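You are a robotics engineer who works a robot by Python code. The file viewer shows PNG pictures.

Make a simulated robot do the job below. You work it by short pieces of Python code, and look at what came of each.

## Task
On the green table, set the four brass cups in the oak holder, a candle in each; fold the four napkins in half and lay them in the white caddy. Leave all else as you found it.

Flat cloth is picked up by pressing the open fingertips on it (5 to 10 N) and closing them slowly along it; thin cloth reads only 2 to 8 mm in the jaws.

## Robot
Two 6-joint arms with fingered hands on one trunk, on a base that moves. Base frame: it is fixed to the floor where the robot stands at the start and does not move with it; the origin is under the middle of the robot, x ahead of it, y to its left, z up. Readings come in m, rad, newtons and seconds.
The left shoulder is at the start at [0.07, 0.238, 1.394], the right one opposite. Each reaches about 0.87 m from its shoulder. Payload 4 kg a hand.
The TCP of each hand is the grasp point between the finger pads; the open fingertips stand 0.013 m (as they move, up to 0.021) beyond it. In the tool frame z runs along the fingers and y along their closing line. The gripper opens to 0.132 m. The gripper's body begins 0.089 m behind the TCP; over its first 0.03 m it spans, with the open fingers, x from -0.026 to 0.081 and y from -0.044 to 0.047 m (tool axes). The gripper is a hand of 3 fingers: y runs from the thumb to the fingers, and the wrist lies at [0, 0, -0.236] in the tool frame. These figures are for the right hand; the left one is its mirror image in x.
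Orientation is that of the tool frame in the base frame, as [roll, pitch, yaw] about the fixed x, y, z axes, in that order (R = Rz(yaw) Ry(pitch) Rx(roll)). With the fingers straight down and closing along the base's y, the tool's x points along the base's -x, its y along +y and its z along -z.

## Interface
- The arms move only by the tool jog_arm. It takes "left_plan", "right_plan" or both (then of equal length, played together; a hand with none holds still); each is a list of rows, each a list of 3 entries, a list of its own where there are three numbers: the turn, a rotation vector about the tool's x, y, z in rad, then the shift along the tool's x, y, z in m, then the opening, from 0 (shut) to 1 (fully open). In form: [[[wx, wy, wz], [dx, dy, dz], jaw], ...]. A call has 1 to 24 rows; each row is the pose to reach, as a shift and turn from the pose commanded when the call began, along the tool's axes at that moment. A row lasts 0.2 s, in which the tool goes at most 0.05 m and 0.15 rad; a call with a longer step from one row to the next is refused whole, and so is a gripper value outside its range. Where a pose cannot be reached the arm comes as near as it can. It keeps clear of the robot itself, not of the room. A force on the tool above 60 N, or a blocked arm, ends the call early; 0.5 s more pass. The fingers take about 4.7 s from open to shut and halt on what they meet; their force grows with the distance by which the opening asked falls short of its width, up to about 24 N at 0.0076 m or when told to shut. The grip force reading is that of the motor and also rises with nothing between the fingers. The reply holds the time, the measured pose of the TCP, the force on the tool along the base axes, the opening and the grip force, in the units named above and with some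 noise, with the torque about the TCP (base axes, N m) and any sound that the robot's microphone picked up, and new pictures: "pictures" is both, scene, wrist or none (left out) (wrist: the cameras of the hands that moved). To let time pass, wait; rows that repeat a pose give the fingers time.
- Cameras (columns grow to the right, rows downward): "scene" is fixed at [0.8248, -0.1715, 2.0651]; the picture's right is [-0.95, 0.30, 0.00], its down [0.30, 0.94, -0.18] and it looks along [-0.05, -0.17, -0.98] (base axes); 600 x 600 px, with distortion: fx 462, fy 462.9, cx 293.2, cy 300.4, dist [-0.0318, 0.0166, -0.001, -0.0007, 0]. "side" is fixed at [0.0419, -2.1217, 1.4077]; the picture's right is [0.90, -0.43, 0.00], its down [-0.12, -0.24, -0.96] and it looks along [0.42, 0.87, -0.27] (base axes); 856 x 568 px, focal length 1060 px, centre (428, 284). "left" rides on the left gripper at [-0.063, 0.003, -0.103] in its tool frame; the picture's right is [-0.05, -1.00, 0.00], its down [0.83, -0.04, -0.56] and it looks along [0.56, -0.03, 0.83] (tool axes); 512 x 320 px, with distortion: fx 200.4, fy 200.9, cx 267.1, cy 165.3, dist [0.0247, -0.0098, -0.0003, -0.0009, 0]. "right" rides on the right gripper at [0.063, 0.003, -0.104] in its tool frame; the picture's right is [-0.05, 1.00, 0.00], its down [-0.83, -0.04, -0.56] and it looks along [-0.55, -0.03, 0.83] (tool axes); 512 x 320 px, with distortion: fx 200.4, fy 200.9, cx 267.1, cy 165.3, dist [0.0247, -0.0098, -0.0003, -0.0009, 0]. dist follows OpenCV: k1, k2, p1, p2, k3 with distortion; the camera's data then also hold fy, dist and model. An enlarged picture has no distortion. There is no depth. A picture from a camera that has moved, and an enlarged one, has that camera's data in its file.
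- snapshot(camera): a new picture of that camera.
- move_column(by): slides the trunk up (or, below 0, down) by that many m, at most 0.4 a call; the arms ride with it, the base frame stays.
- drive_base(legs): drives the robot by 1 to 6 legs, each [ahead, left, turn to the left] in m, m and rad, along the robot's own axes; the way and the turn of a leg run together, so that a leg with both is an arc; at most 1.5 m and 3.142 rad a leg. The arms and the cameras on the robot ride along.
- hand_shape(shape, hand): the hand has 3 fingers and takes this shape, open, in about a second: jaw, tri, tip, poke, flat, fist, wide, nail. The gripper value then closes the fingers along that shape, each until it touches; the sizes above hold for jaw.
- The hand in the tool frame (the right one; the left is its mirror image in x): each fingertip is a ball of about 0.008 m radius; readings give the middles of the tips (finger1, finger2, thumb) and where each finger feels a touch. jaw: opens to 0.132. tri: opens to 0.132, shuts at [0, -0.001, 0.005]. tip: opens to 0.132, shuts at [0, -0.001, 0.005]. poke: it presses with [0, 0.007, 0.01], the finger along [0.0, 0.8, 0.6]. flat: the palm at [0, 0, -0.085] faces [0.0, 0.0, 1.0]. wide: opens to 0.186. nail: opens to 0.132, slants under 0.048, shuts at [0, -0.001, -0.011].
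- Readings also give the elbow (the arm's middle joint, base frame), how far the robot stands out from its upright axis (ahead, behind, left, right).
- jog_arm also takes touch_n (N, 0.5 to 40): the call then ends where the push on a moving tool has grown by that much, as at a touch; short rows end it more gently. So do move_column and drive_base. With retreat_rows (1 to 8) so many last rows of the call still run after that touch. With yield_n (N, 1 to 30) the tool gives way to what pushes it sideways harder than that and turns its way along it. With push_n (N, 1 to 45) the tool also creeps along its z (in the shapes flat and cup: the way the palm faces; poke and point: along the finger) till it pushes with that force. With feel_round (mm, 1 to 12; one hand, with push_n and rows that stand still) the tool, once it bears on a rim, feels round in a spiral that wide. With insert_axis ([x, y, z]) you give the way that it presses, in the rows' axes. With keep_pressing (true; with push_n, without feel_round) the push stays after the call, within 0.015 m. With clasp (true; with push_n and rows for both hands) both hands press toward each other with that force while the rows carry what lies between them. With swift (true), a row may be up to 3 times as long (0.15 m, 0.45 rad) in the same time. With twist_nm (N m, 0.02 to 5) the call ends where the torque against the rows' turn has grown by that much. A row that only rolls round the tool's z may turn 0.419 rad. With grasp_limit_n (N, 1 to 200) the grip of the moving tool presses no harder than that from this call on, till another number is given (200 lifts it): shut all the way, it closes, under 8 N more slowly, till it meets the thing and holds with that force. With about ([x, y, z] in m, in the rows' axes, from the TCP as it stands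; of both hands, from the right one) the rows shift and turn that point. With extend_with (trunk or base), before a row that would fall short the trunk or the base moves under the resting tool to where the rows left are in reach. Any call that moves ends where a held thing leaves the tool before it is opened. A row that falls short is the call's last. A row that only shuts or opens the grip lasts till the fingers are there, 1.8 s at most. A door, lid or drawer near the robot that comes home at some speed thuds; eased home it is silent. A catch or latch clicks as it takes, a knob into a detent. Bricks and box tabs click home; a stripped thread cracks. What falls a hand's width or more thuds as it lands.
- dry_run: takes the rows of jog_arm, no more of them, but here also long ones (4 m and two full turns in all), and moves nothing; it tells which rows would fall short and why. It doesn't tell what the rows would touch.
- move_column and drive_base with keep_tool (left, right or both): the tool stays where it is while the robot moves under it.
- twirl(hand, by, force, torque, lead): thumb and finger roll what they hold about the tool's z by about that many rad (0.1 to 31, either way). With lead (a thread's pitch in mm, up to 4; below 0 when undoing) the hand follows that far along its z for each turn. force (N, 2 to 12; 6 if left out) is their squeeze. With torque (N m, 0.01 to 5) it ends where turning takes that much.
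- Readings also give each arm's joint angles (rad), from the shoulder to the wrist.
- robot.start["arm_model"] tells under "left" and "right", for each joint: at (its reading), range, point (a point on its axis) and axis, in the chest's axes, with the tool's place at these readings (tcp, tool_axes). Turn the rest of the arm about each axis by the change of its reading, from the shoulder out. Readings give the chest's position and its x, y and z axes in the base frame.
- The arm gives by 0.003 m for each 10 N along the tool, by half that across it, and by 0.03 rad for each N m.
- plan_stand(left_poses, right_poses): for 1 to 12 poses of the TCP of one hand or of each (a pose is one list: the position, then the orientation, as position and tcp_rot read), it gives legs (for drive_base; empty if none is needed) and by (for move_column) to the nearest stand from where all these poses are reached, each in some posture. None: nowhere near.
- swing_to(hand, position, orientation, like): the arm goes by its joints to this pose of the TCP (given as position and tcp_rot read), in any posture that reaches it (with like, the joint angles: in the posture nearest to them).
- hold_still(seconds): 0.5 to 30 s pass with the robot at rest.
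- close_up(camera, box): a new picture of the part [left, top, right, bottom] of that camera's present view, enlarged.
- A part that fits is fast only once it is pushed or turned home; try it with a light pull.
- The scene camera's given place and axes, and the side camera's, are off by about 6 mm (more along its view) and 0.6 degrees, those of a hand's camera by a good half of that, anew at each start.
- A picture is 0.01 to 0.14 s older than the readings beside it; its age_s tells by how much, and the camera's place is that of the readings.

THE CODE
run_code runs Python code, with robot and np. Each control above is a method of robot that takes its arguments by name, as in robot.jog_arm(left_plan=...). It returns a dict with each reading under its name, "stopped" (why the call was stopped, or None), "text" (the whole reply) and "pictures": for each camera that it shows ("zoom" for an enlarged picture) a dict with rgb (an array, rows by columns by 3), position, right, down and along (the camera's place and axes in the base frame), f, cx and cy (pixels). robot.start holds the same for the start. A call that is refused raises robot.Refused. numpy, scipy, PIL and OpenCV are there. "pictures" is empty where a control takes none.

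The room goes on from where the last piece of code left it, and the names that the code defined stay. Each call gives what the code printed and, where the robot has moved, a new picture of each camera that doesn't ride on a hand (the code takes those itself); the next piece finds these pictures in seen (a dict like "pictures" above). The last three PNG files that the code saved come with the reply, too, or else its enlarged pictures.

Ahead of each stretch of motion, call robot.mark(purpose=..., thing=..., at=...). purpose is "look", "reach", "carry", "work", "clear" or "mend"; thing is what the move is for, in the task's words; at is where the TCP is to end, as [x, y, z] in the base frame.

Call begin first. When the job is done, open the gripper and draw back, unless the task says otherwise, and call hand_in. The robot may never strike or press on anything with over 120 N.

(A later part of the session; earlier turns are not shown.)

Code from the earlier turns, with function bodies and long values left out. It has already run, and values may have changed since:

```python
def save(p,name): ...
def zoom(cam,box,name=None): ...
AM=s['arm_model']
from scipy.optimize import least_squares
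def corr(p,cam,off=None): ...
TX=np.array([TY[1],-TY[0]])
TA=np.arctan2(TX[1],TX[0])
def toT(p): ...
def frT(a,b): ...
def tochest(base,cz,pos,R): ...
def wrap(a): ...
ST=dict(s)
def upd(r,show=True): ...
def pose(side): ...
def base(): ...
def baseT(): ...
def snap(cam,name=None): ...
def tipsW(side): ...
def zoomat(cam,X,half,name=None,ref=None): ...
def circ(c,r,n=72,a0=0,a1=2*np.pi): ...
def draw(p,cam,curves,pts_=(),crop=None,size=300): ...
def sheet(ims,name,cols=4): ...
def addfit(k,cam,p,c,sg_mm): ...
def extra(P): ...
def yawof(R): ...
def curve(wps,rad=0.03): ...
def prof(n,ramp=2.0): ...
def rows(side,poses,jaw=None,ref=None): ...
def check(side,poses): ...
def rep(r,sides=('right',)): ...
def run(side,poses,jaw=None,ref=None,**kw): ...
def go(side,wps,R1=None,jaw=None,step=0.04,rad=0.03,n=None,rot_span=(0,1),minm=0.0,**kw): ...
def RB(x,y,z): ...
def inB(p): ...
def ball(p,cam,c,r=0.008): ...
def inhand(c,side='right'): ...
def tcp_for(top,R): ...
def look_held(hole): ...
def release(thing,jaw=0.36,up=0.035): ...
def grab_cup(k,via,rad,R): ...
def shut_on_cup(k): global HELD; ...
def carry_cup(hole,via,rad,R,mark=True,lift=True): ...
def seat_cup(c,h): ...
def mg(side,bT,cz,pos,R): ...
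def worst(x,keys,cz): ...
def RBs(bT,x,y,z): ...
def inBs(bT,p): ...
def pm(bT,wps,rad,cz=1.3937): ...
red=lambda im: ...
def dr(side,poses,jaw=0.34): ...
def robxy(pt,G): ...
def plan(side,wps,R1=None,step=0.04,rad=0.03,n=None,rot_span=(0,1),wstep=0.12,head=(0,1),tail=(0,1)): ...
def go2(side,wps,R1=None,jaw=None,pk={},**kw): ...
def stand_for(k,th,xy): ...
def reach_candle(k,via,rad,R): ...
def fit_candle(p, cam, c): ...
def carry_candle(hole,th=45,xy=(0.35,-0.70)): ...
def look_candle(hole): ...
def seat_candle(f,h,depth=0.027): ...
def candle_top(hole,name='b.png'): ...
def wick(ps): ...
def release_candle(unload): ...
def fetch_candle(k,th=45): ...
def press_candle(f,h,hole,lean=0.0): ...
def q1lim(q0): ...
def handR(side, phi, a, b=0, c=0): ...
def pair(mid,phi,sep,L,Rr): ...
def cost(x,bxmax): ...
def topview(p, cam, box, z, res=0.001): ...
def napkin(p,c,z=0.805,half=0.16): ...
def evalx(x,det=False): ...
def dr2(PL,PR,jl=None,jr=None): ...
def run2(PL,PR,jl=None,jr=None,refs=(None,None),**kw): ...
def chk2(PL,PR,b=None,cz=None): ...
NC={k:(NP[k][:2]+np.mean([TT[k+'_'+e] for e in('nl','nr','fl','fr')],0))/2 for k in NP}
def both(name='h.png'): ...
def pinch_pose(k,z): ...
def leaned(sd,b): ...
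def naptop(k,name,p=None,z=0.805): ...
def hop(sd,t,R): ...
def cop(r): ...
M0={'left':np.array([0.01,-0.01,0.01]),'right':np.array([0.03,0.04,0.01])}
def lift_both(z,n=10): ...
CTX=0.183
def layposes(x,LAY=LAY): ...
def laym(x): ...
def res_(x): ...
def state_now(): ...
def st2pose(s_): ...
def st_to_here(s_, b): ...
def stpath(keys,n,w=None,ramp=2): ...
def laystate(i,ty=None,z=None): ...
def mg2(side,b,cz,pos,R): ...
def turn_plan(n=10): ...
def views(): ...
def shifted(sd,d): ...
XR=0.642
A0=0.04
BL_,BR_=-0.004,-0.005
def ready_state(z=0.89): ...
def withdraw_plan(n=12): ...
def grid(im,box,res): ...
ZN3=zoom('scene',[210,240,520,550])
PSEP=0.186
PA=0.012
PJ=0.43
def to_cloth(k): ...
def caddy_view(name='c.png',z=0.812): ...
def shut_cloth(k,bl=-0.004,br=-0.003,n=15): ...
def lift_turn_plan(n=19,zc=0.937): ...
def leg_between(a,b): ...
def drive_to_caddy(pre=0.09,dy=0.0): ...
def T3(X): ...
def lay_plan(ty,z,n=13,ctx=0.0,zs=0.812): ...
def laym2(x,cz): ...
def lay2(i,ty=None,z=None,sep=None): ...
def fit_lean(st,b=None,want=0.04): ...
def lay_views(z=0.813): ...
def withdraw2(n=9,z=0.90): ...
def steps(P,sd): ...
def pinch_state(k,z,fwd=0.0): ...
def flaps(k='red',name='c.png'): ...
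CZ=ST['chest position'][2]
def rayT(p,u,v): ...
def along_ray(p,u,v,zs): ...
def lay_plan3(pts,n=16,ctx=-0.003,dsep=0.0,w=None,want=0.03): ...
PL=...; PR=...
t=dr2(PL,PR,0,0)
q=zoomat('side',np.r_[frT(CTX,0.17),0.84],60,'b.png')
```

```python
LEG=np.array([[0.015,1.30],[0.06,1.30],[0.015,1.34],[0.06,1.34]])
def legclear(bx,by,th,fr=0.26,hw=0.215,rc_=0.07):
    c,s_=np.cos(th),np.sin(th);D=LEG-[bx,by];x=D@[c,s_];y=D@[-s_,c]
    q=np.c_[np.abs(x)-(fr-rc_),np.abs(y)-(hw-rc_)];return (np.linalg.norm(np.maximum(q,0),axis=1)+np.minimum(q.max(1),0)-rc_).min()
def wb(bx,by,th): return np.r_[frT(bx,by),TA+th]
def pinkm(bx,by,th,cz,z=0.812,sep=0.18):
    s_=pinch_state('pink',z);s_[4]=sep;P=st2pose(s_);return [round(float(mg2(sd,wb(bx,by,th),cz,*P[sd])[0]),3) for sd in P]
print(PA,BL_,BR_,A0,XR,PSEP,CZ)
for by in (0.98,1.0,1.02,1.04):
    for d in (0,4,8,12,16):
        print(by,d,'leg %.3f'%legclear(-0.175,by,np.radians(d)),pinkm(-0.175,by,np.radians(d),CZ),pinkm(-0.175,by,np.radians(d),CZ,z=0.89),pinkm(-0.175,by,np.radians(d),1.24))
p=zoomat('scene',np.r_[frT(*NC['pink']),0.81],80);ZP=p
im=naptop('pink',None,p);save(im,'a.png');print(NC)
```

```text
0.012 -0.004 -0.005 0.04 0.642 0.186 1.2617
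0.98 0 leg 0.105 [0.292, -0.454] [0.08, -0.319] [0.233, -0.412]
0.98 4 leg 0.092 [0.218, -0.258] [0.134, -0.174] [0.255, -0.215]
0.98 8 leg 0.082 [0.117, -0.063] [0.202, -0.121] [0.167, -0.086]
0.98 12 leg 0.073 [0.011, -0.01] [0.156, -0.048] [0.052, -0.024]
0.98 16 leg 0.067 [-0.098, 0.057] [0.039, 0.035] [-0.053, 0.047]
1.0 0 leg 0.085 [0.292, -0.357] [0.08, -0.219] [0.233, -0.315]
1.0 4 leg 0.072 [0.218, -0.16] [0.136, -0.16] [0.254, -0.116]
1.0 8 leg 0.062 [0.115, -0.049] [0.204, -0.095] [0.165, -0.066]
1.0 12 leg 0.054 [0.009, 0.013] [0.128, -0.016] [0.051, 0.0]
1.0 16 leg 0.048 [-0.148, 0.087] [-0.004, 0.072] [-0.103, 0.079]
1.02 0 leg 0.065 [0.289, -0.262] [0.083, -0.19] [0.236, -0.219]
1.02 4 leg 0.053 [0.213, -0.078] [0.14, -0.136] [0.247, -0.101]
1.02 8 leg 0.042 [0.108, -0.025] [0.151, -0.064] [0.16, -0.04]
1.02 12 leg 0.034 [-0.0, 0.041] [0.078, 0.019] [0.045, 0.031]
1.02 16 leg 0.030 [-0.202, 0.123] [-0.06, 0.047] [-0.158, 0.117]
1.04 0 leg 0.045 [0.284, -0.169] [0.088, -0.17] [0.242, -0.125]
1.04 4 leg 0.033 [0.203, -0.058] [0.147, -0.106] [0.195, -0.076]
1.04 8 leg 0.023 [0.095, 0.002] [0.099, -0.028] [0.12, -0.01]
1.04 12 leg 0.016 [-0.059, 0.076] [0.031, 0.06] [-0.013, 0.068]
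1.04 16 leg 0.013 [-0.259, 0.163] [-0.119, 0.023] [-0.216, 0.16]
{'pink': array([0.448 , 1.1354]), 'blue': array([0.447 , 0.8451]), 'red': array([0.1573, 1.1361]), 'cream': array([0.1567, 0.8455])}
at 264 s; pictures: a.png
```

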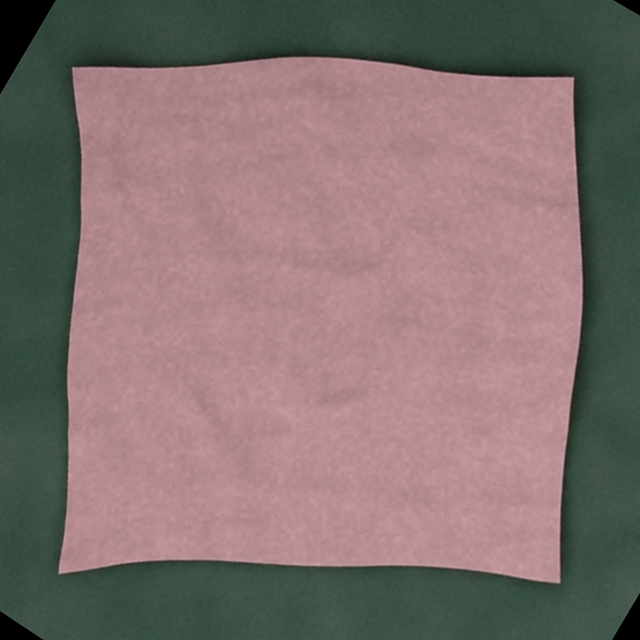

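```python
def detail(sd,b,cz,pos,R):
    m,q=mg2(sd,b,cz,pos,R);p,Rc=tochest(b,cz,pos,R);d=np.linalg.norm(p-0.236*Rc[:,2]-np.array(AM[sd]['point'][1]));rg=np.array(AM[sd]['range'])
    return round(m,3),round(d,3),(np.minimum(q-rg[:,0],rg[:,1]-q)-0.04).round(2),round(1.5*(q[1]-q1lim(q[0])),3),q.round(2)
def pst(x,z):
    s_=pinch_state('pink',z);s_[4]=x[4];s_[5]+=x[5];s_[7]=x[6];s_[8]+=x[7];s_[10]=x[8];return s_
def f(x,fixz):
    b=wb(*x[:3]);cz=CZ if fixz else x[3];m=[]
    for z in (0.811,0.83):
        P=st2pose(pst(x,z));m+=[mg2(sd,b,cz,*P[sd])[0] for sd in P]
    return np.r_[30*np.maximum(0,0.04-np.array(m)),100*max(0,x[0]+0.172),60*max(0,0.045-legclear(*x[:3])),(x[3]-CZ)*3,(x[4]-0.178)*30,x[5]*8,x[6]*3,x[7]*8,x[8]*3]
for fixz in (True,False):
    x=least_squares(f,np.array([-0.175,1.01,0.2,CZ-0.005,0.178,0.001,0.001,0.001,0.001]),args=(fixz,),diff_step=None,x_scale=[.01,.01,.03,.01,.005,.03,.05,.03,.05],max_nfev=100).x
    print(x.round(3),np.degrees(x[2]),legclear(*x[:3]))
    P=st2pose(pst(x,0.811))
    for sd in P: print(sd,detail(sd,wb(*x[:3]),CZ if fixz else x[3],*P[sd]))
    if fixz: XP=x.copy()
```

```text
[-0.196  1.031  0.098  1.262  0.185  0.004 -0.     0.043  0.   ] 5.625481150126052 0.04197544193409085
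left (np.float64(0.035), np.float64(0.639), array([ 1.97,  0.2 , -0.04,  0.45,  2.74,  0.48,  2.95]), np.float64(0.238), array([ 0.96, -0.17,  0.  ,  0.53, -0.08, -1.49,  0.01]))
right (np.float64(0.039), np.float64(0.631), array([ 1.99,  0.07, -0.04,  0.45,  2.7 ,  0.51,  2.59]), np.float64(0.046), array([ 0.94, -0.29,  0.  ,  0.52, -0.12, -1.46,  0.37]))
[-0.178  1.008  0.233  1.213  0.179  0.    -0.     0.003  0.   ] 13.324219028173607 0.04475742907170158
left (np.float64(0.04), np.float64(0.638), array([ 1.9 ,  0.08, -0.04,  0.45,  2.69,  0.4 ,  2.94]), np.float64(0.087), array([ 1.02, -0.28,  0.  ,  0.52, -0.13, -1.56, -0.02]))
right (np.float64(0.043), np.float64(0.583), array([ 1.86,  0.11, -0.04,  0.95,  2.65,  0.19,  2.56]), np.float64(0.043), array([ 0.75, -0.25,  0.  ,  1.03, -0.18, -1.78,  0.4 ]))
at 264 s; pictures: none, as the robot has not moved
```

```python
XP=np.array([-0.194,1.030,np.radians(6.0),CZ,0.184,0.002,0,0.043,0]);bP=wb(*XP[:3])
for dx,dy,dt in ((0,0,0),(-0.005,0,0),(0.005,0,0),(0,0.005,0),(0,-0.005,0),(0,0,0.01),(0,0,-0.01)):
    P=st2pose(pst(XP,0.811));b=wb(XP[0]+dx,XP[1]+dy,XP[2]+dt);print(dx,dy,dt,[mg2(sd,b,CZ,*P[sd])[0].round(3) for sd in P],legclear(XP[0]+dx,XP[1]+dy,XP[2]+dt).round(3))
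sr=fit_lean(pst(XP,0.893),bP,want=0.04);print(sr)
def withdraw3(s2,n=12,z=0.895):
    s0=state_now();k1=s0.copy();k1[2]=z;k1=fit_lean(k1,want=0.03)
    m=(k1+s2)/2;m[3]=k1[3]+wrap(s2[3]-k1[3])/2;m[2]=max(m[2],z+0.004);m=fit_lean(m,want=0.05)
    PL,PR=stpath([s0,k1,m,s2],n,w=[0.6,0.8,0.8]);J=[0.2]*2+[PJ]*(n-2);return PL,PR,J
PL,PR,J=withdraw3(st_to_here(sr,bP),13)
chk2(PL,PR);print(steps(PL,'left'),steps(PR,'right'));print(dr2(PL,PR,J,J))
for a,b in zip(PL,PR): print(toT(a[0]),a[0][2].round(3),toT(b[0]),b[0][2].round(3))
```

```text
0 0 0 [np.float64(0.038), np.float64(0.044)] 0.042
-0.005 0 0 [np.float64(0.01), np.float64(0.038)] 0.043
0.005 0 0 [np.float64(0.066), np.float64(0.024)] 0.04
0 0.005 0 [np.float64(0.036), np.float64(0.05)] 0.037
0 -0.005 0 [np.float64(0.04), np.float64(0.036)] 0.046
0 0 0.01 [np.float64(0.024), np.float64(0.051)] 0.041
0 0 -0.01 [np.float64(0.052), np.float64(0.03)] 0.043
[ 0.7764  0.0809  0.893   0.1975  0.184   0.014  -0.006   0.      0.0738
  0.0383  0.    ]
left [0.1  0.09 0.08 0.08 0.08 0.08 0.09 0.11 0.13 0.16 0.18 0.2  0.19]
right [0.14 0.14 0.14 0.14 0.14 0.13 0.11 0.1  0.08 0.07 0.05 0.04 0.04]
(np.float64(0.019918689403801926), np.float64(0.1067939373546938)) (np.float64(0.019378392217101914), np.float64(0.09294264001058712))
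every row is in reach
left fingertips at the last pose, as now bent (base frame): [[0.846, -0.808, 0.888], [0.864, -0.792, 0.888], [0.826, -0.767, 0.889]]
right fingertips at the last pose, as now bent (base frame): [[0.728, -0.915, 0.888], [0.71, -0.931, 0.886], [0.69, -0.891, 0.89]]
[0.2704 0.168 ] 0.851 [0.0956 0.169 ] 0.851
[0.2704 0.168 ] 0.867 [0.0956 0.169 ] 0.867
[0.2704 0.168 ] 0.886 [0.0956 0.169 ] 0.886
[0.2704 0.168 ] 0.895 [0.0956 0.169 ] 0.895
[0.2735 0.1739] 0.897 [0.0983 0.1701] 0.897
[0.2809 0.1884] 0.898 [0.1051 0.1727] 0.898
[0.2895 0.2064] 0.899 [0.1141 0.1759] 0.899
[0.2967 0.2227] 0.899 [0.1227 0.1788] 0.899
[0.3023 0.2364] 0.899 [0.1304 0.1813] 0.899
[0.3076 0.25  ] 0.897 [0.1384 0.1838] 0.897
[0.3125 0.2636] 0.895 [0.1468 0.1863] 0.895
[0.3156 0.2726] 0.894 [0.1526 0.1881] 0.894
[0.3171 0.2771] 0.893 [0.1556 0.189 ] 0.893
at 264 s; pictures: scene, side
```

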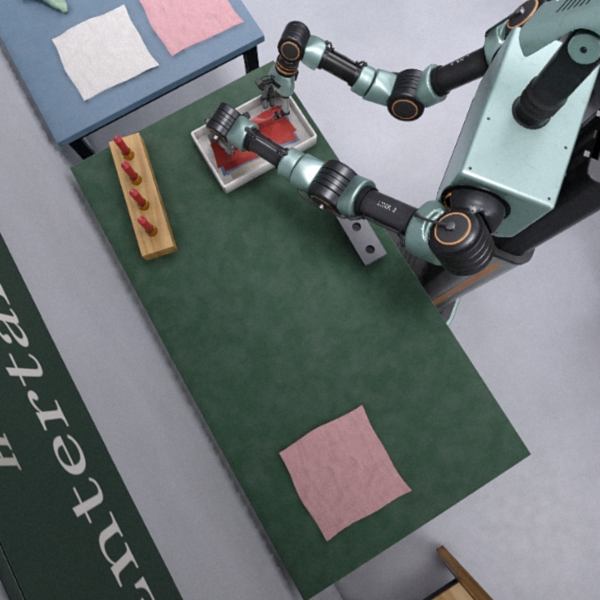

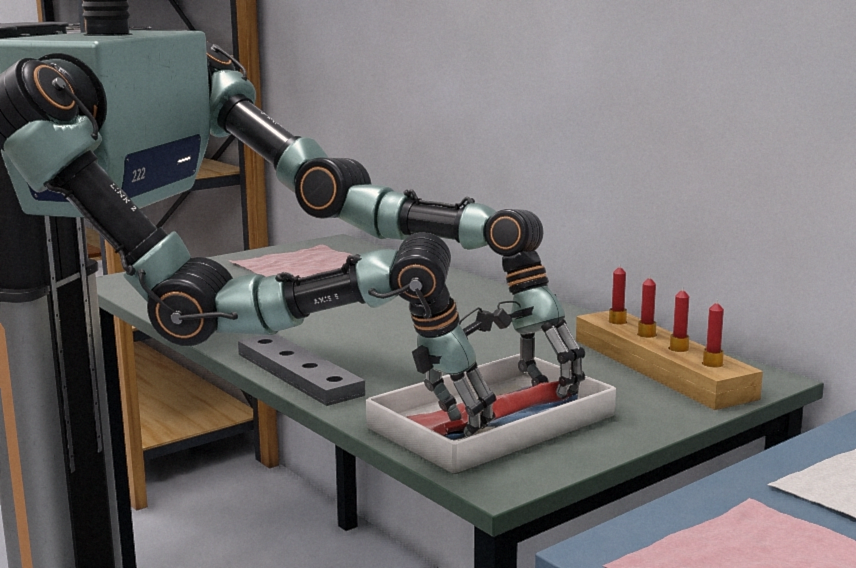

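```python
r=run2(PL,PR,J,J)
robot.mark(purpose='reach',thing='napkin',at=[*map(float,frT(*NC['pink'])),0.8185])
mid=(-0.212,0.90,-12.0);end=(XP[0]+0.001,XP[1],np.degrees(XP[2]))
r=upd(robot.drive_base(legs=[leg_between(baseT(),mid),leg_between(mid,end)]));print(r['stopped'],baseT(),r['time_s'])
CZ=ST['chest position'][2]
P=st2pose(pst(XP,0.811));print([mg2(sd,base(),CZ,*P[sd])[0].round(3) for sd in P],CZ)
caddy_view('c.png',0.825);both()
```

```text
left t 267.8 stop None pos [0.8416, -0.7843, 0.8933] rot [3.133, 0.009, 0.733] F [-0.1, -0.1, 0.1] w 0.0562 gf 0.2
right t 267.8 stop None pos [0.7041, -0.9076, 0.8921] rot [-3.103, -0.077, 0.73] F [-0.3, -0.3, 0.0] w 0.0562 gf 0.0
    {"left joints allow a turn about the tool's z of": [2.967, -2.967], "right joints allow a turn about the tool's z of": [2.618, -3.316]}
None [-0.1927  1.03    6.4485] 271.6
[np.float64(0.034), np.float64(0.045)] 1.2616
at 272 s; pictures: scene, side, c.png, h.png
```

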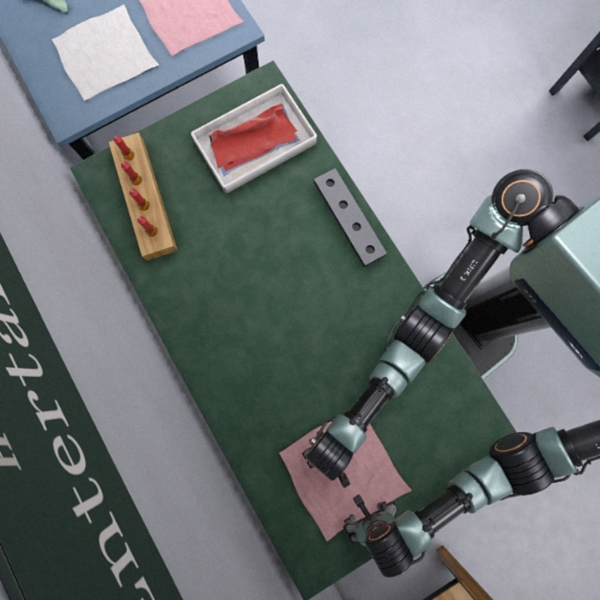

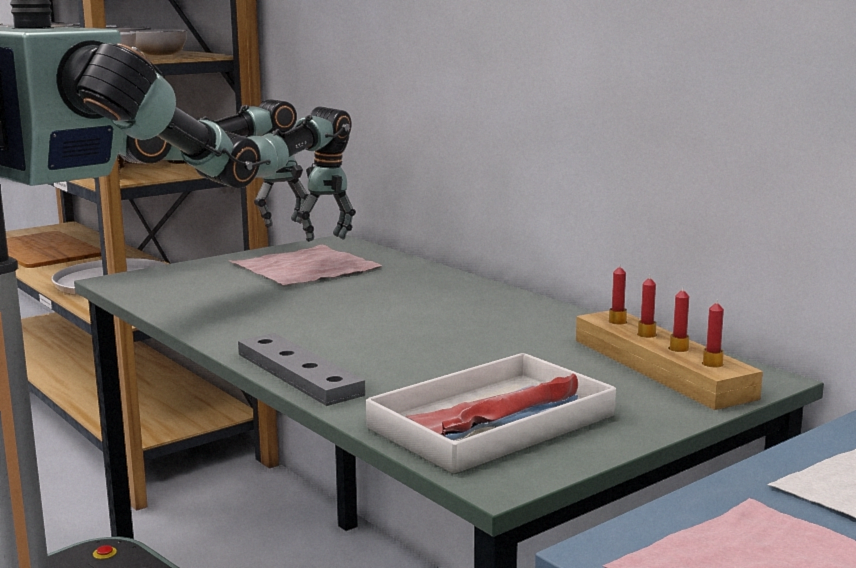

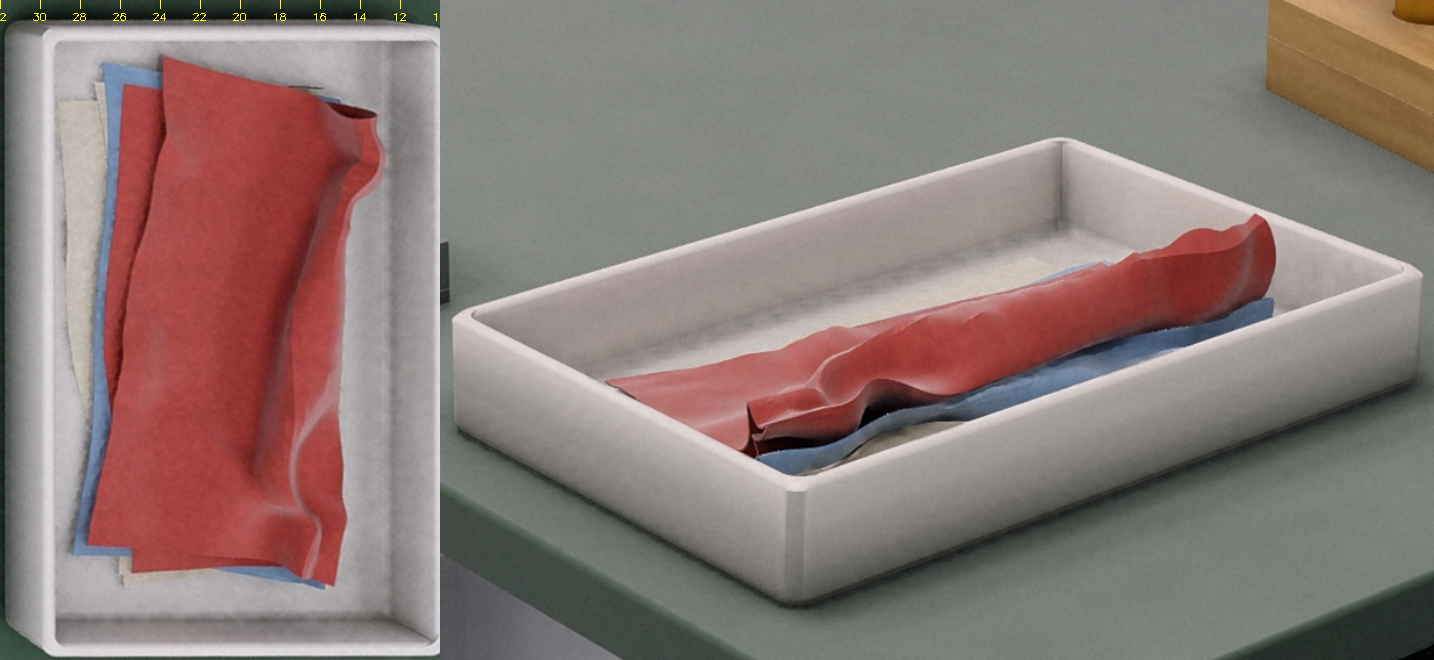

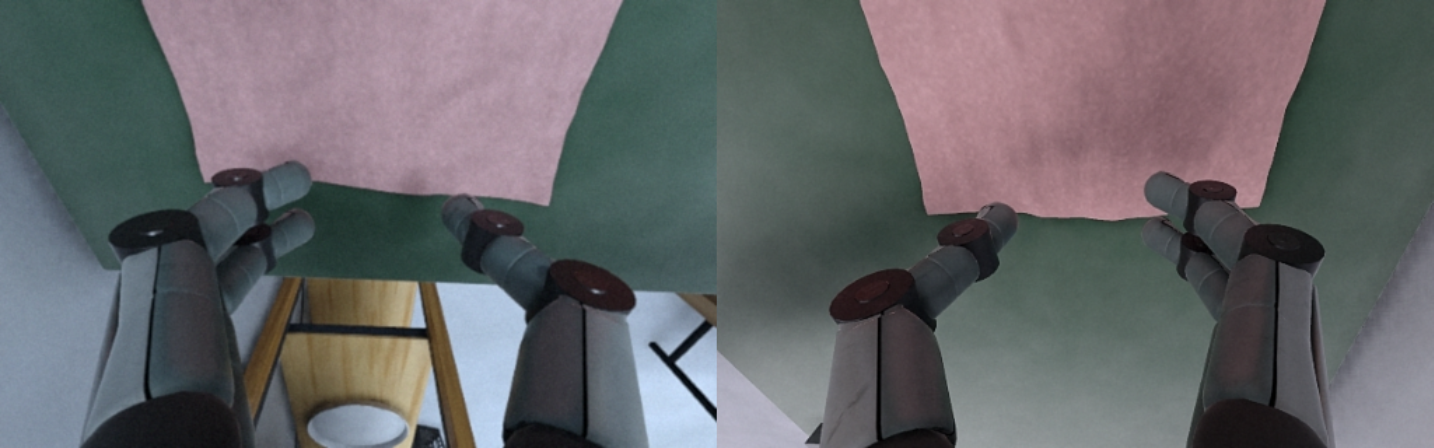

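```python
pL=snap('left');pR=snap('right');lc=corr(pL,'left');rc=corr(pR,'right')
print('L far',along_ray(lc,203/1.4,182/1.4,[0.804,0.808]),'L near',along_ray(lc,550/1.4,206/1.4,[0.804,0.808]))
print('R near',along_ray(rc,(926-716.8)/1.4,214/1.4,[0.804,0.808]),'R far',along_ray(rc,(1260-716.8)/1.4,207/1.4,[0.804,0.808]))
P=st2pose(pst(XP,0.8185));print({k:toT(v[0]) for k,v in P.items()},pst(XP,0.8185))
c=NC['pink'];nb=[c[0]-0.16,c[0]+0.16,c[1]-0.16,c[1]+0.16]
A=[topview(p,cn,nb,0.805,0.0005)[0] for p,cn in ((pL,'left'),(pR,'right'))]
save(np.hstack([A[0][:,:320],A[1][:,320:]]),'c.png')
```

```text
L far [[0.577, 1.259, 0.804], [0.574, 1.257, 0.808]] L near [[0.316, 1.269, 0.804], [0.319, 1.267, 0.808]]
R near [[0.311, 1.015, 0.804], [0.314, 1.017, 0.808]] R far [[0.571, 1.006, 0.804], [0.569, 1.008, 0.808]]
{'left': array([0.4515, 1.2274]), 'right': array([0.446 , 1.0435])} [ 0.7764  0.0809  0.8185  0.1975  0.184   0.014  -0.006   0.      0.055
 -0.006   0.    ]
at 272 s; pictures: c.png
```

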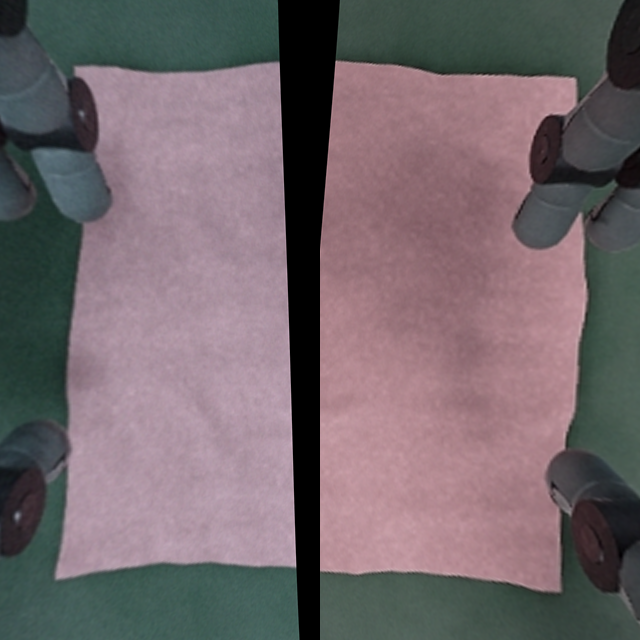

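```python
NC['pink']=np.array([0.446,1.1305])
XQ=XP.copy();XQ[7]=0.025
for z in (0.811,0.84):
    P=st2pose(pst(XQ,z));print([detail(sd,base(),CZ,*P[sd])[:2] for sd in P])
s0=state_now();s2=pst(XQ,0.8195);s2[6]=0.0;s2[9]=-0.006;s1=fit_lean(np.r_[s2[:2],0.845,s2[3:]],want=0.03)
PL,PR=stpath([s0,s1,s2],6,w=[1,0.6]);chk2(PL,PR);t=dr2(PL,PR,PJ,PJ);print(t.split('\n')[0]);assert 'every row' in t
r=run2(PL,PR,PJ,PJ)
for sd in('left','right'): M0[sd]=np.array(r[sd+'_moment'])
print(M0)
robot.mark(purpose='work',thing='napkin',at=[*map(float,frT(*NC['pink'])),0.815])
r=run2([pose('left')]*4,[pose('right')]*4,PJ,PJ,push_n=6.5);cop(r);print(r['left_moment'],r['right_moment'],state_now())
flaps('pink')
```

```text
[(np.float64(0.044), np.float64(0.637)), (np.float64(0.038), np.float64(0.624))]
[(np.float64(0.104), np.float64(0.628)), (np.float64(0.017), np.float64(0.614))]
left [0.19 0.17 0.13 0.08 0.06 0.05]
right [0.04 0.03 0.03 0.03 0.03 0.03]
every row is in reach
left t 274.1 stop None pos [0.7576, 0.1649, 0.8191] rot [3.142, 0.009, 1.77] F [0.0, -0.2, 0.0] w 0.0562 gf 0.0
right t 274.1 stop None pos [0.7938, -0.0157, 0.8201] rot [3.14, -0.037, 1.766] F [0.3, -0.1, 0.0] w 0.0562 gf 0.1
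    {"left joints allow a turn about the tool's z of": [2.967, -2.967], "right joints allow a turn about the tool's z of": [2.618, -3.316]}
{'left': array([ 0.04, -0.02,  0.  ]), 'right': array([0.  , 0.05, 0.01])}
left t 275.2 stop None pos [0.7576, 0.1651, 0.8145] rot [3.138, 0.007, 1.77] F [-0.8, 1.3, 6.5] w 0.0562 gf 0.1
right t 275.2 stop None pos [0.7942, -0.0149, 0.815] rot [3.131, -0.035, 1.766] F [0.4, -1.7, 5.9] w 0.0562 gf 0.1
    {'left_mean force': [-0.12, 0.43, 2.28], 'right_mean force': [0.32, -0.64, 2.26], "left joints allow a turn about the tool's z of": [2.967, -2.967], "right joints allow a turn about the tool's z of": [2.618, -3.316]}
left centre of pressure toward the fingers -0.009
right centre of pressure toward the fingers 0.001
[0.05, 0.04, -0.01] [-0.02, 0.04, 0.04] [ 0.7759  0.0751  0.8147  0.2006  0.1837  0.007  -0.0036 -0.0014  0.0349
 -0.0108 -0.0054]
left [0.4494 1.2217] 0.8145 [array([0.4845, 1.209 , 0.8099]), array([0.4856, 1.2324, 0.809 ]), array([0.4127, 1.2228, 0.8104])]
right [0.4445 1.0381] 0.815 [array([0.4804, 1.0486, 0.8108]), array([0.4798, 1.025 , 0.8099]), array([0.4072, 1.0395, 0.8104])]
top row tx 0.5860000000000001 0.5 mm/px
at 275 s; pictures: scene, side, c.png, h.png
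```

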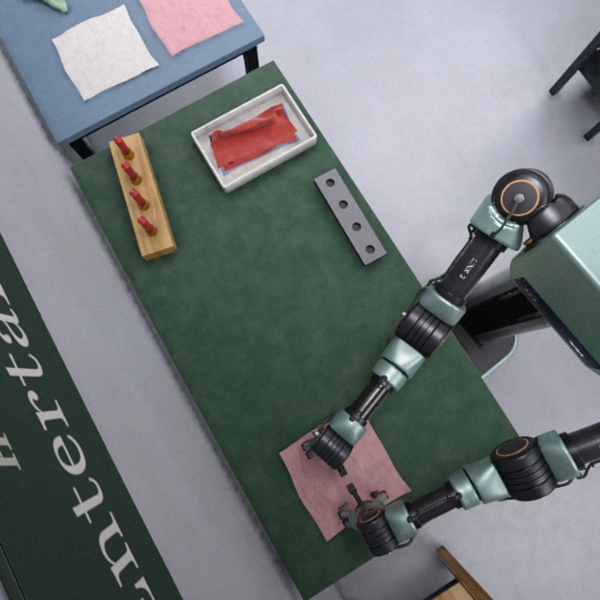

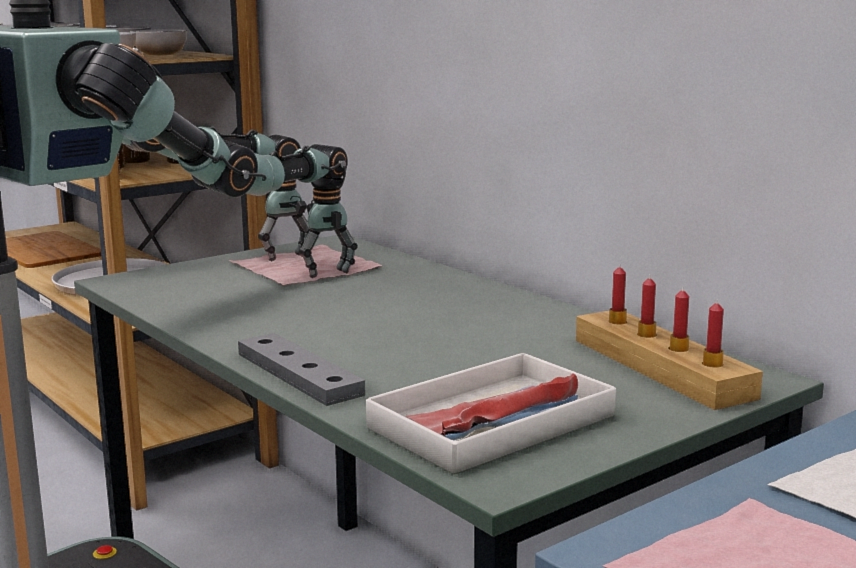

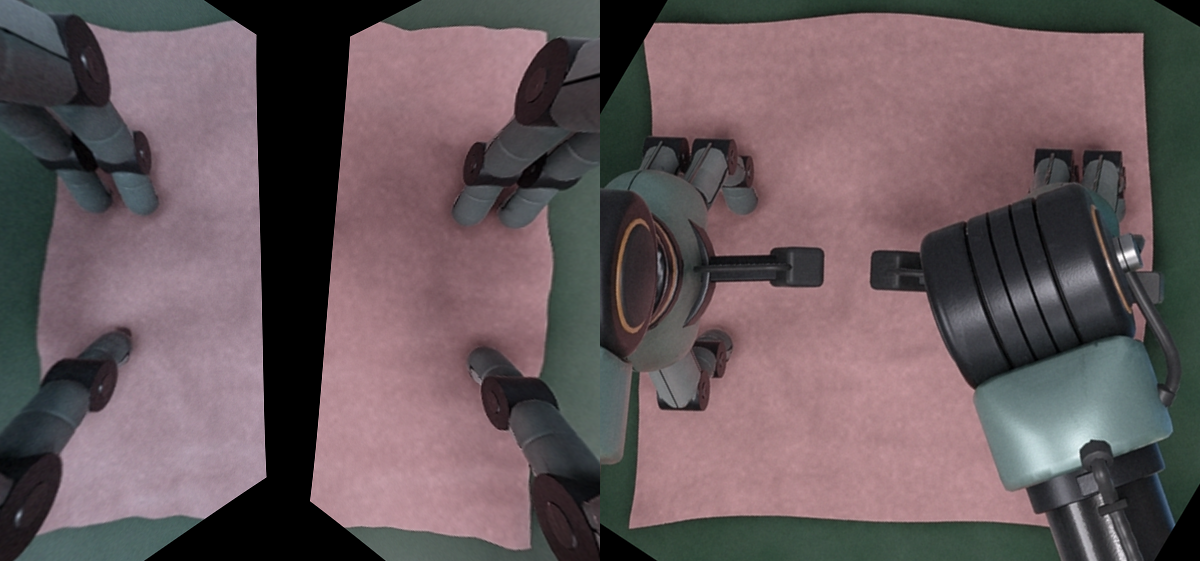

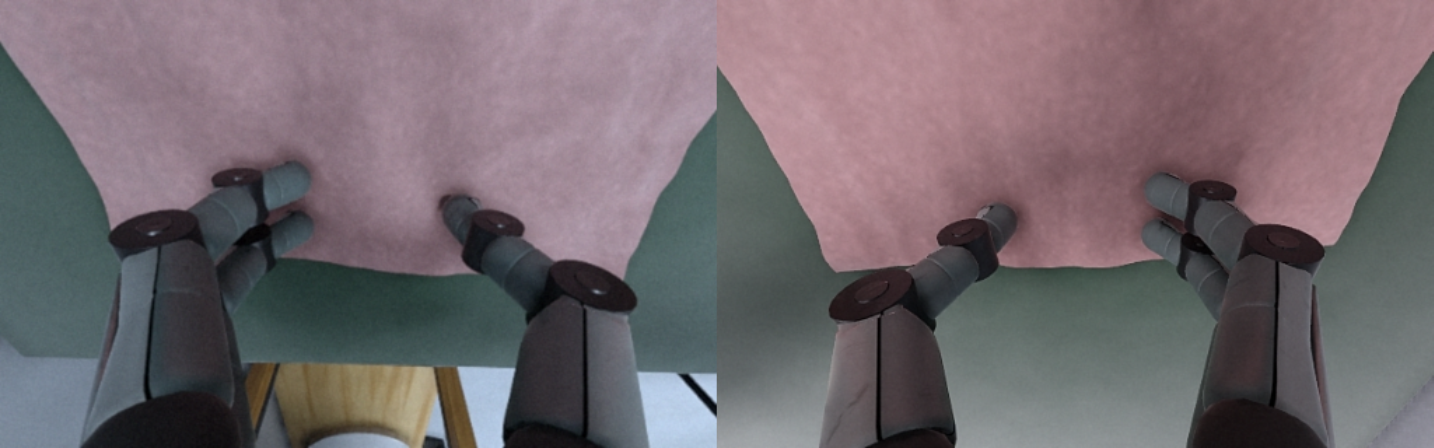

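```python
ZN3_=ZN3;ZN3=ZP
a=leaned('left',0.012);b=leaned('right',0.005)
print(mg2('left',base(),CZ,a[0]-[0,0,0.003],a[1])[0],mg2('right',base(),CZ,*b)[0]);t=dr2([(a[0]-[0,0,0.002],a[1])],[b],0,0);print(t);assert 'every row' in t
n=15
r=run2([a]*n,[b]*n,0.0,0.0,push_n=6,grasp_limit_n=24)
print(r['left_fingertips'],r['right_fingertips'])
flaps('pink')
```

```text
0.027661790006711373 0.03527503224491585
every row is in reach
left fingertips at the last pose, as now bent (base frame): [[0.795, 0.16, 0.803], [0.791, 0.184, 0.803], [0.721, 0.158, 0.805]]
right fingertips at the last pose, as now bent (base frame): [[0.827, 0.004, 0.807], [0.831, -0.02, 0.806], [0.757, -0.022, 0.807]]
left t 278.7 stop None pos [0.7584, 0.1648, 0.815] rot [-3.135, 0.01, 1.77] F [0.1, 0.4, 5.7] w 0.0 gf 0.0
right t 278.7 stop None pos [0.7935, -0.0147, 0.8149] rot [3.14, -0.038, 1.766] F [-1.1, -0.9, 5.8] w 0.0023 gf 0.0
    {'left_mean force': [1.27, 0.57, 4.9], 'right_mean force': [0.46, -0.53, 5.29], 'right_touch': [None, None, [-0.0038, -0.0102, 0.0133]], "left joints allow a turn about the tool's z of": [2.967, -2.967], "right joints allow a turn about the tool's z of": [2.618, -3.316]}
[[-0.0122, -0.0001, 0.0048], [0.0123, 0.0091, 0.005], [-0.0002, -0.0092, 0.0041]] [[0.0122, -0.0003, 0.005], [-0.012, 0.0158, 0.005], [-0.0008, -0.0102, 0.0039]]
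left [0.4501 1.2212] 0.815 [array([0.4497, 1.209 , 0.8103]), array([0.4596, 1.2332, 0.8098]), array([0.4409, 1.2213, 0.811 ])]
right [0.4439 1.0385] 0.8149 [array([0.444 , 1.0508, 0.8104]), array([0.4593, 1.0262, 0.8095]), array([0.4337, 1.0381, 0.811 ])]
top row tx 0.5860000000000001 0.5 mm/px
at 279 s; pictures: scene, side, c.png, h.png
```

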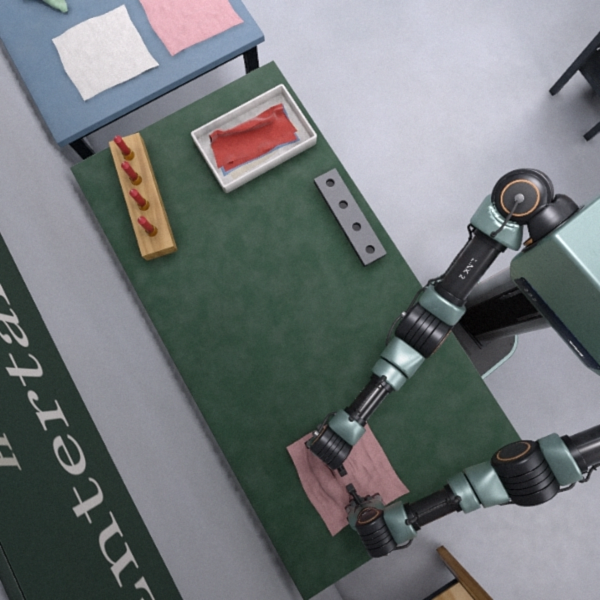

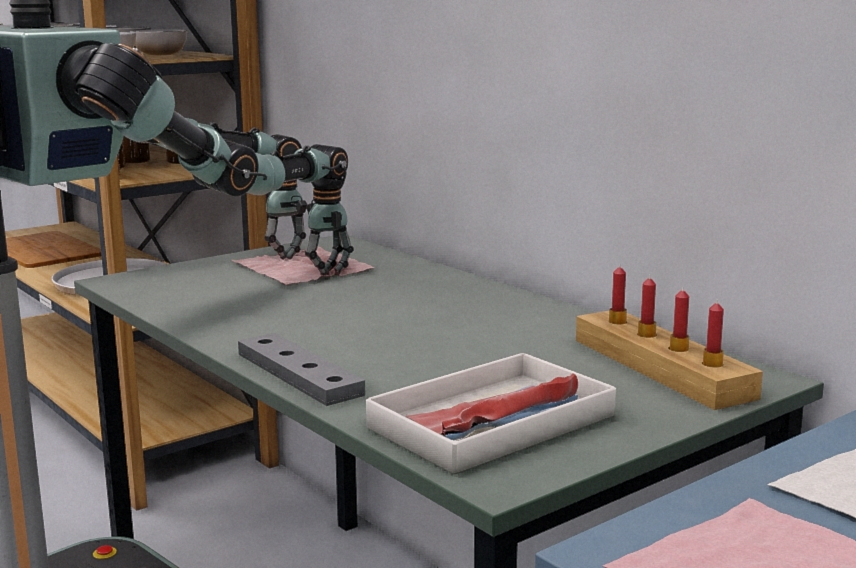

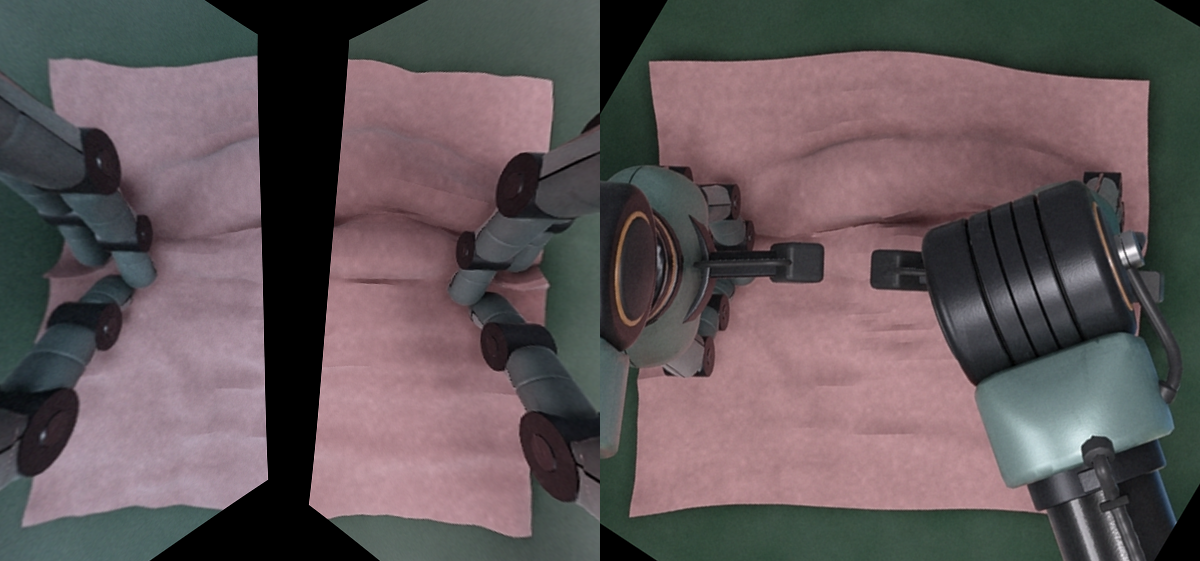

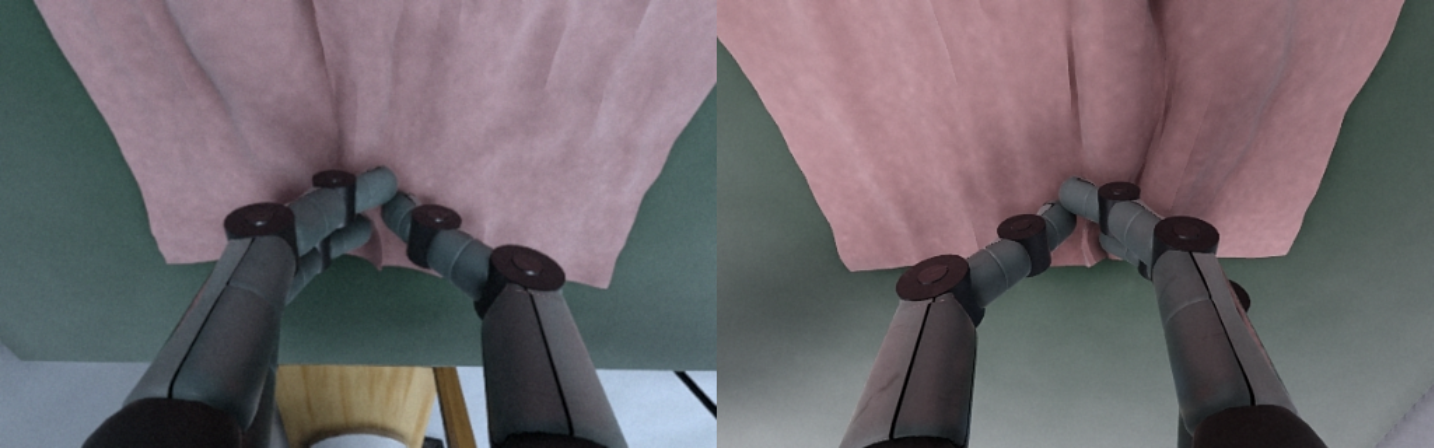

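```python
print(r['left_moment'],r['right_moment'],M0);cop(r)
for sd in('left','right'):
    R=pose(sd)[1];F=np.array(r[sd+'_wrist_force']);M=np.array(r[sd+'_moment'])-M0[sd];print(sd,'lateral',(M@R[:,1])/F[2])
print(state_now())
zoom('left',[150,70,370,210],'a.png');zoom('right',[150,70,370,210],'b.png');zoomat('side',np.r_[frT(*NC['pink']),0.83],60,'c.png')
for aR in (0.0,0.01,0.02,0.03):
    s_=pst(XQ,0.812);s_[8]=aR;s_[9]=-0.014;s_[5]=0.0;s_[6]=-0.008;s_[:2]-=TX[:2]*0.006;P=st2pose(s_)
    print(aR,[detail(sd,base(),CZ,*P[sd])[:2] for sd in P],dr2([P['left']],[P['right']],0,0).split('\n')[0])
```

```text
[0.02, 0.02, -0.01] [-0.03, 0.09, 0.0] {'left': array([ 0.04, -0.02,  0.  ]), 'right': array([0.  , 0.05, 0.01])}
left centre of pressure toward the fingers -0.008
right centre of pressure toward the fingers -0.008
left lateral -0.002039579975129734
right lateral -0.0037396906341716765
[ 0.7759  0.0751  0.8149  0.1931  0.1829  0.01    0.0065  0.0061  0.038
 -0.0015  0.0021]
0.0 [(np.float64(0.083), np.float64(0.631)), (np.float64(-0.004), np.float64(0.62))] every row is in reach
0.01 [(np.float64(0.083), np.float64(0.631)), (np.float64(-0.001), np.float64(0.619))] every row is in reach
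0.02 [(np.float64(0.083), np.float64(0.631)), (np.float64(0.002), np.float64(0.619))] every row is in reach
0.03 [(np.float64(0.083), np.float64(0.631)), (np.float64(0.005), np.float64(0.618))] every row is in reach
at 279 s; pictures: scene, side, a.png, b.png, c.png
```

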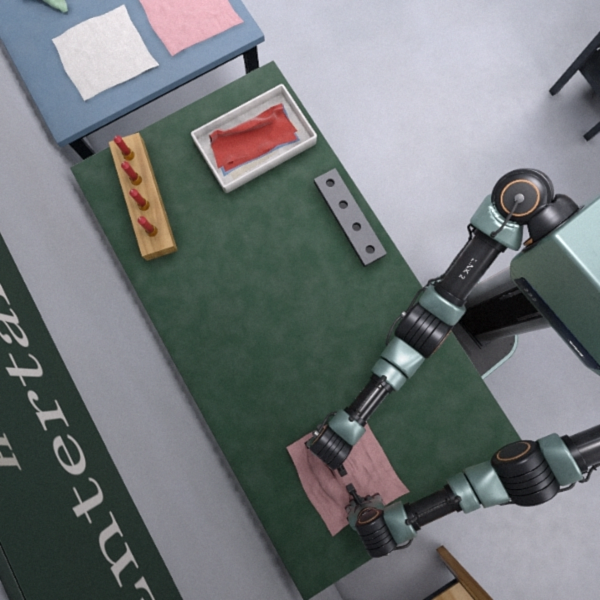

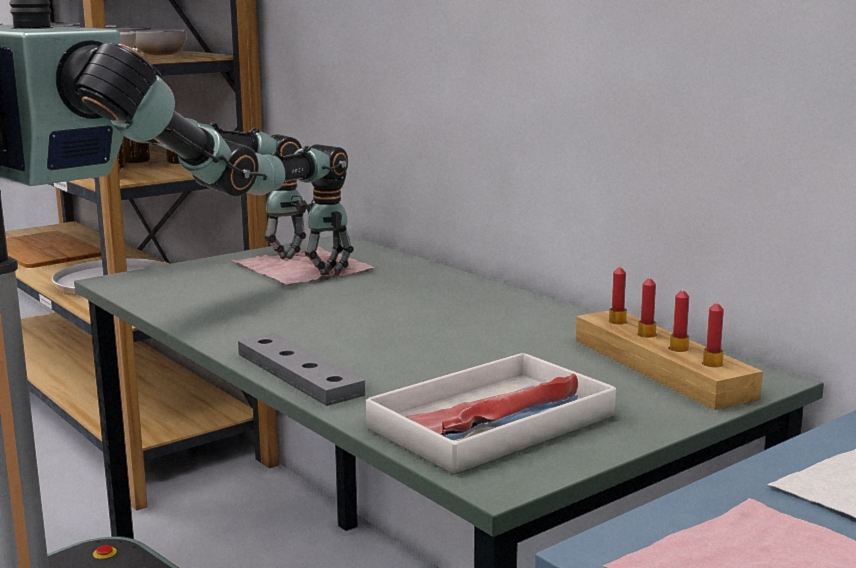

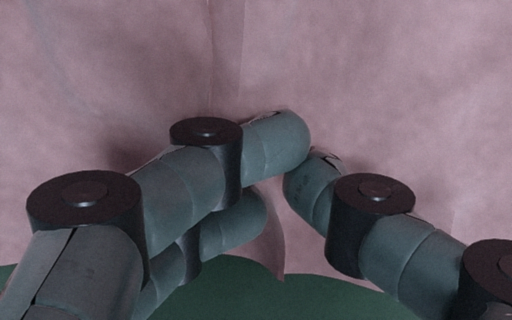

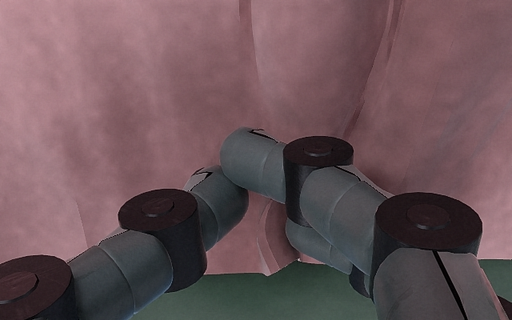

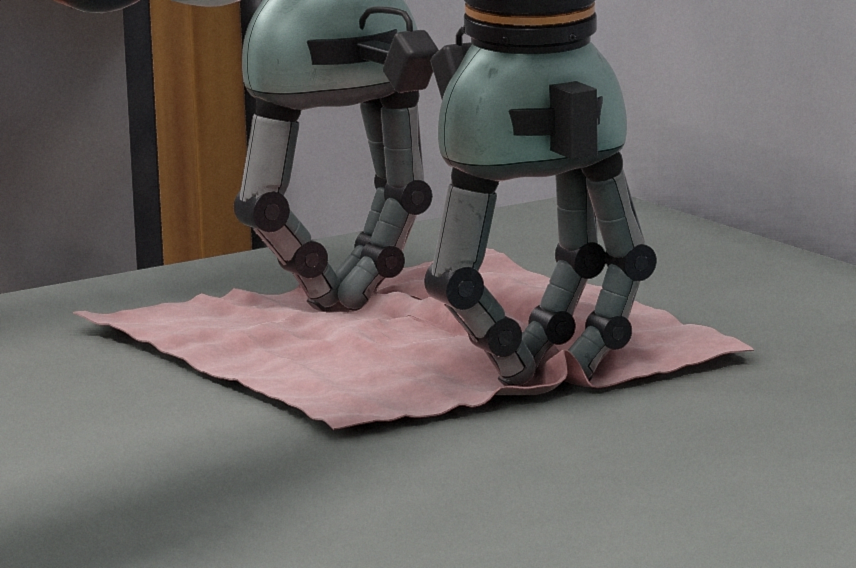

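```python
robot.mark(purpose='mend',thing='napkin',at=[*map(float,frT(*NC['pink'])),0.815])
n=11
r=run2([pose('left')]*n,[pose('right')]*n,PJ,PJ,push_n=5);cop(r)
print(r['left_fingertips'],r['right_fingertips'],state_now())
flaps('pink')
```

```text
left t 284.0 stop None pos [0.7597, 0.1652, 0.8149] rot [3.142, 0.009, 1.77] F [2.2, 0.6, 4.0] w 0.0578 gf 0.0
right t 284.0 stop None pos [0.7943, -0.0148, 0.8157] rot [3.135, -0.037, 1.766] F [0.2, 0.0, 5.1] w 0.0581 gf 0.0
    {'left_mean force': [-0.31, -0.16, 4.61], 'right_mean force': [-1.08, -0.29, 5.18], "left joints allow a turn about the tool's z of": [2.967, -2.967], "right joints allow a turn about the tool's z of": [2.618, -3.316]}
left centre of pressure toward the fingers 0.036
right centre of pressure toward the fingers 0.039
[[-0.0127, 0.0358, 0.0054], [0.0119, 0.0372, 0.0053], [-0.0003, -0.0371, 0.0039]] [[0.0125, 0.0368, 0.0049], [-0.0116, 0.0372, 0.0054], [0.0004, -0.0384, 0.0045]] [ 0.777   0.0752  0.8153  0.1899  0.1833  0.009   0.0003  0.0093  0.037
 -0.0064  0.0053]
left [0.4515 1.2213] 0.8149 [array([0.4869, 1.2076, 0.8096]), array([0.489 , 1.2321, 0.8095]), array([0.4144, 1.2221, 0.811 ])]
right [0.4446 1.0382] 0.8157 [array([0.4818, 1.0496, 0.8115]), array([0.4815, 1.0256, 0.8101]), array([0.4063, 1.04  , 0.811 ])]
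top row tx 0.5860000000000001 0.5 mm/px
at 284 s; pictures: scene, side, c.png, h.png
```

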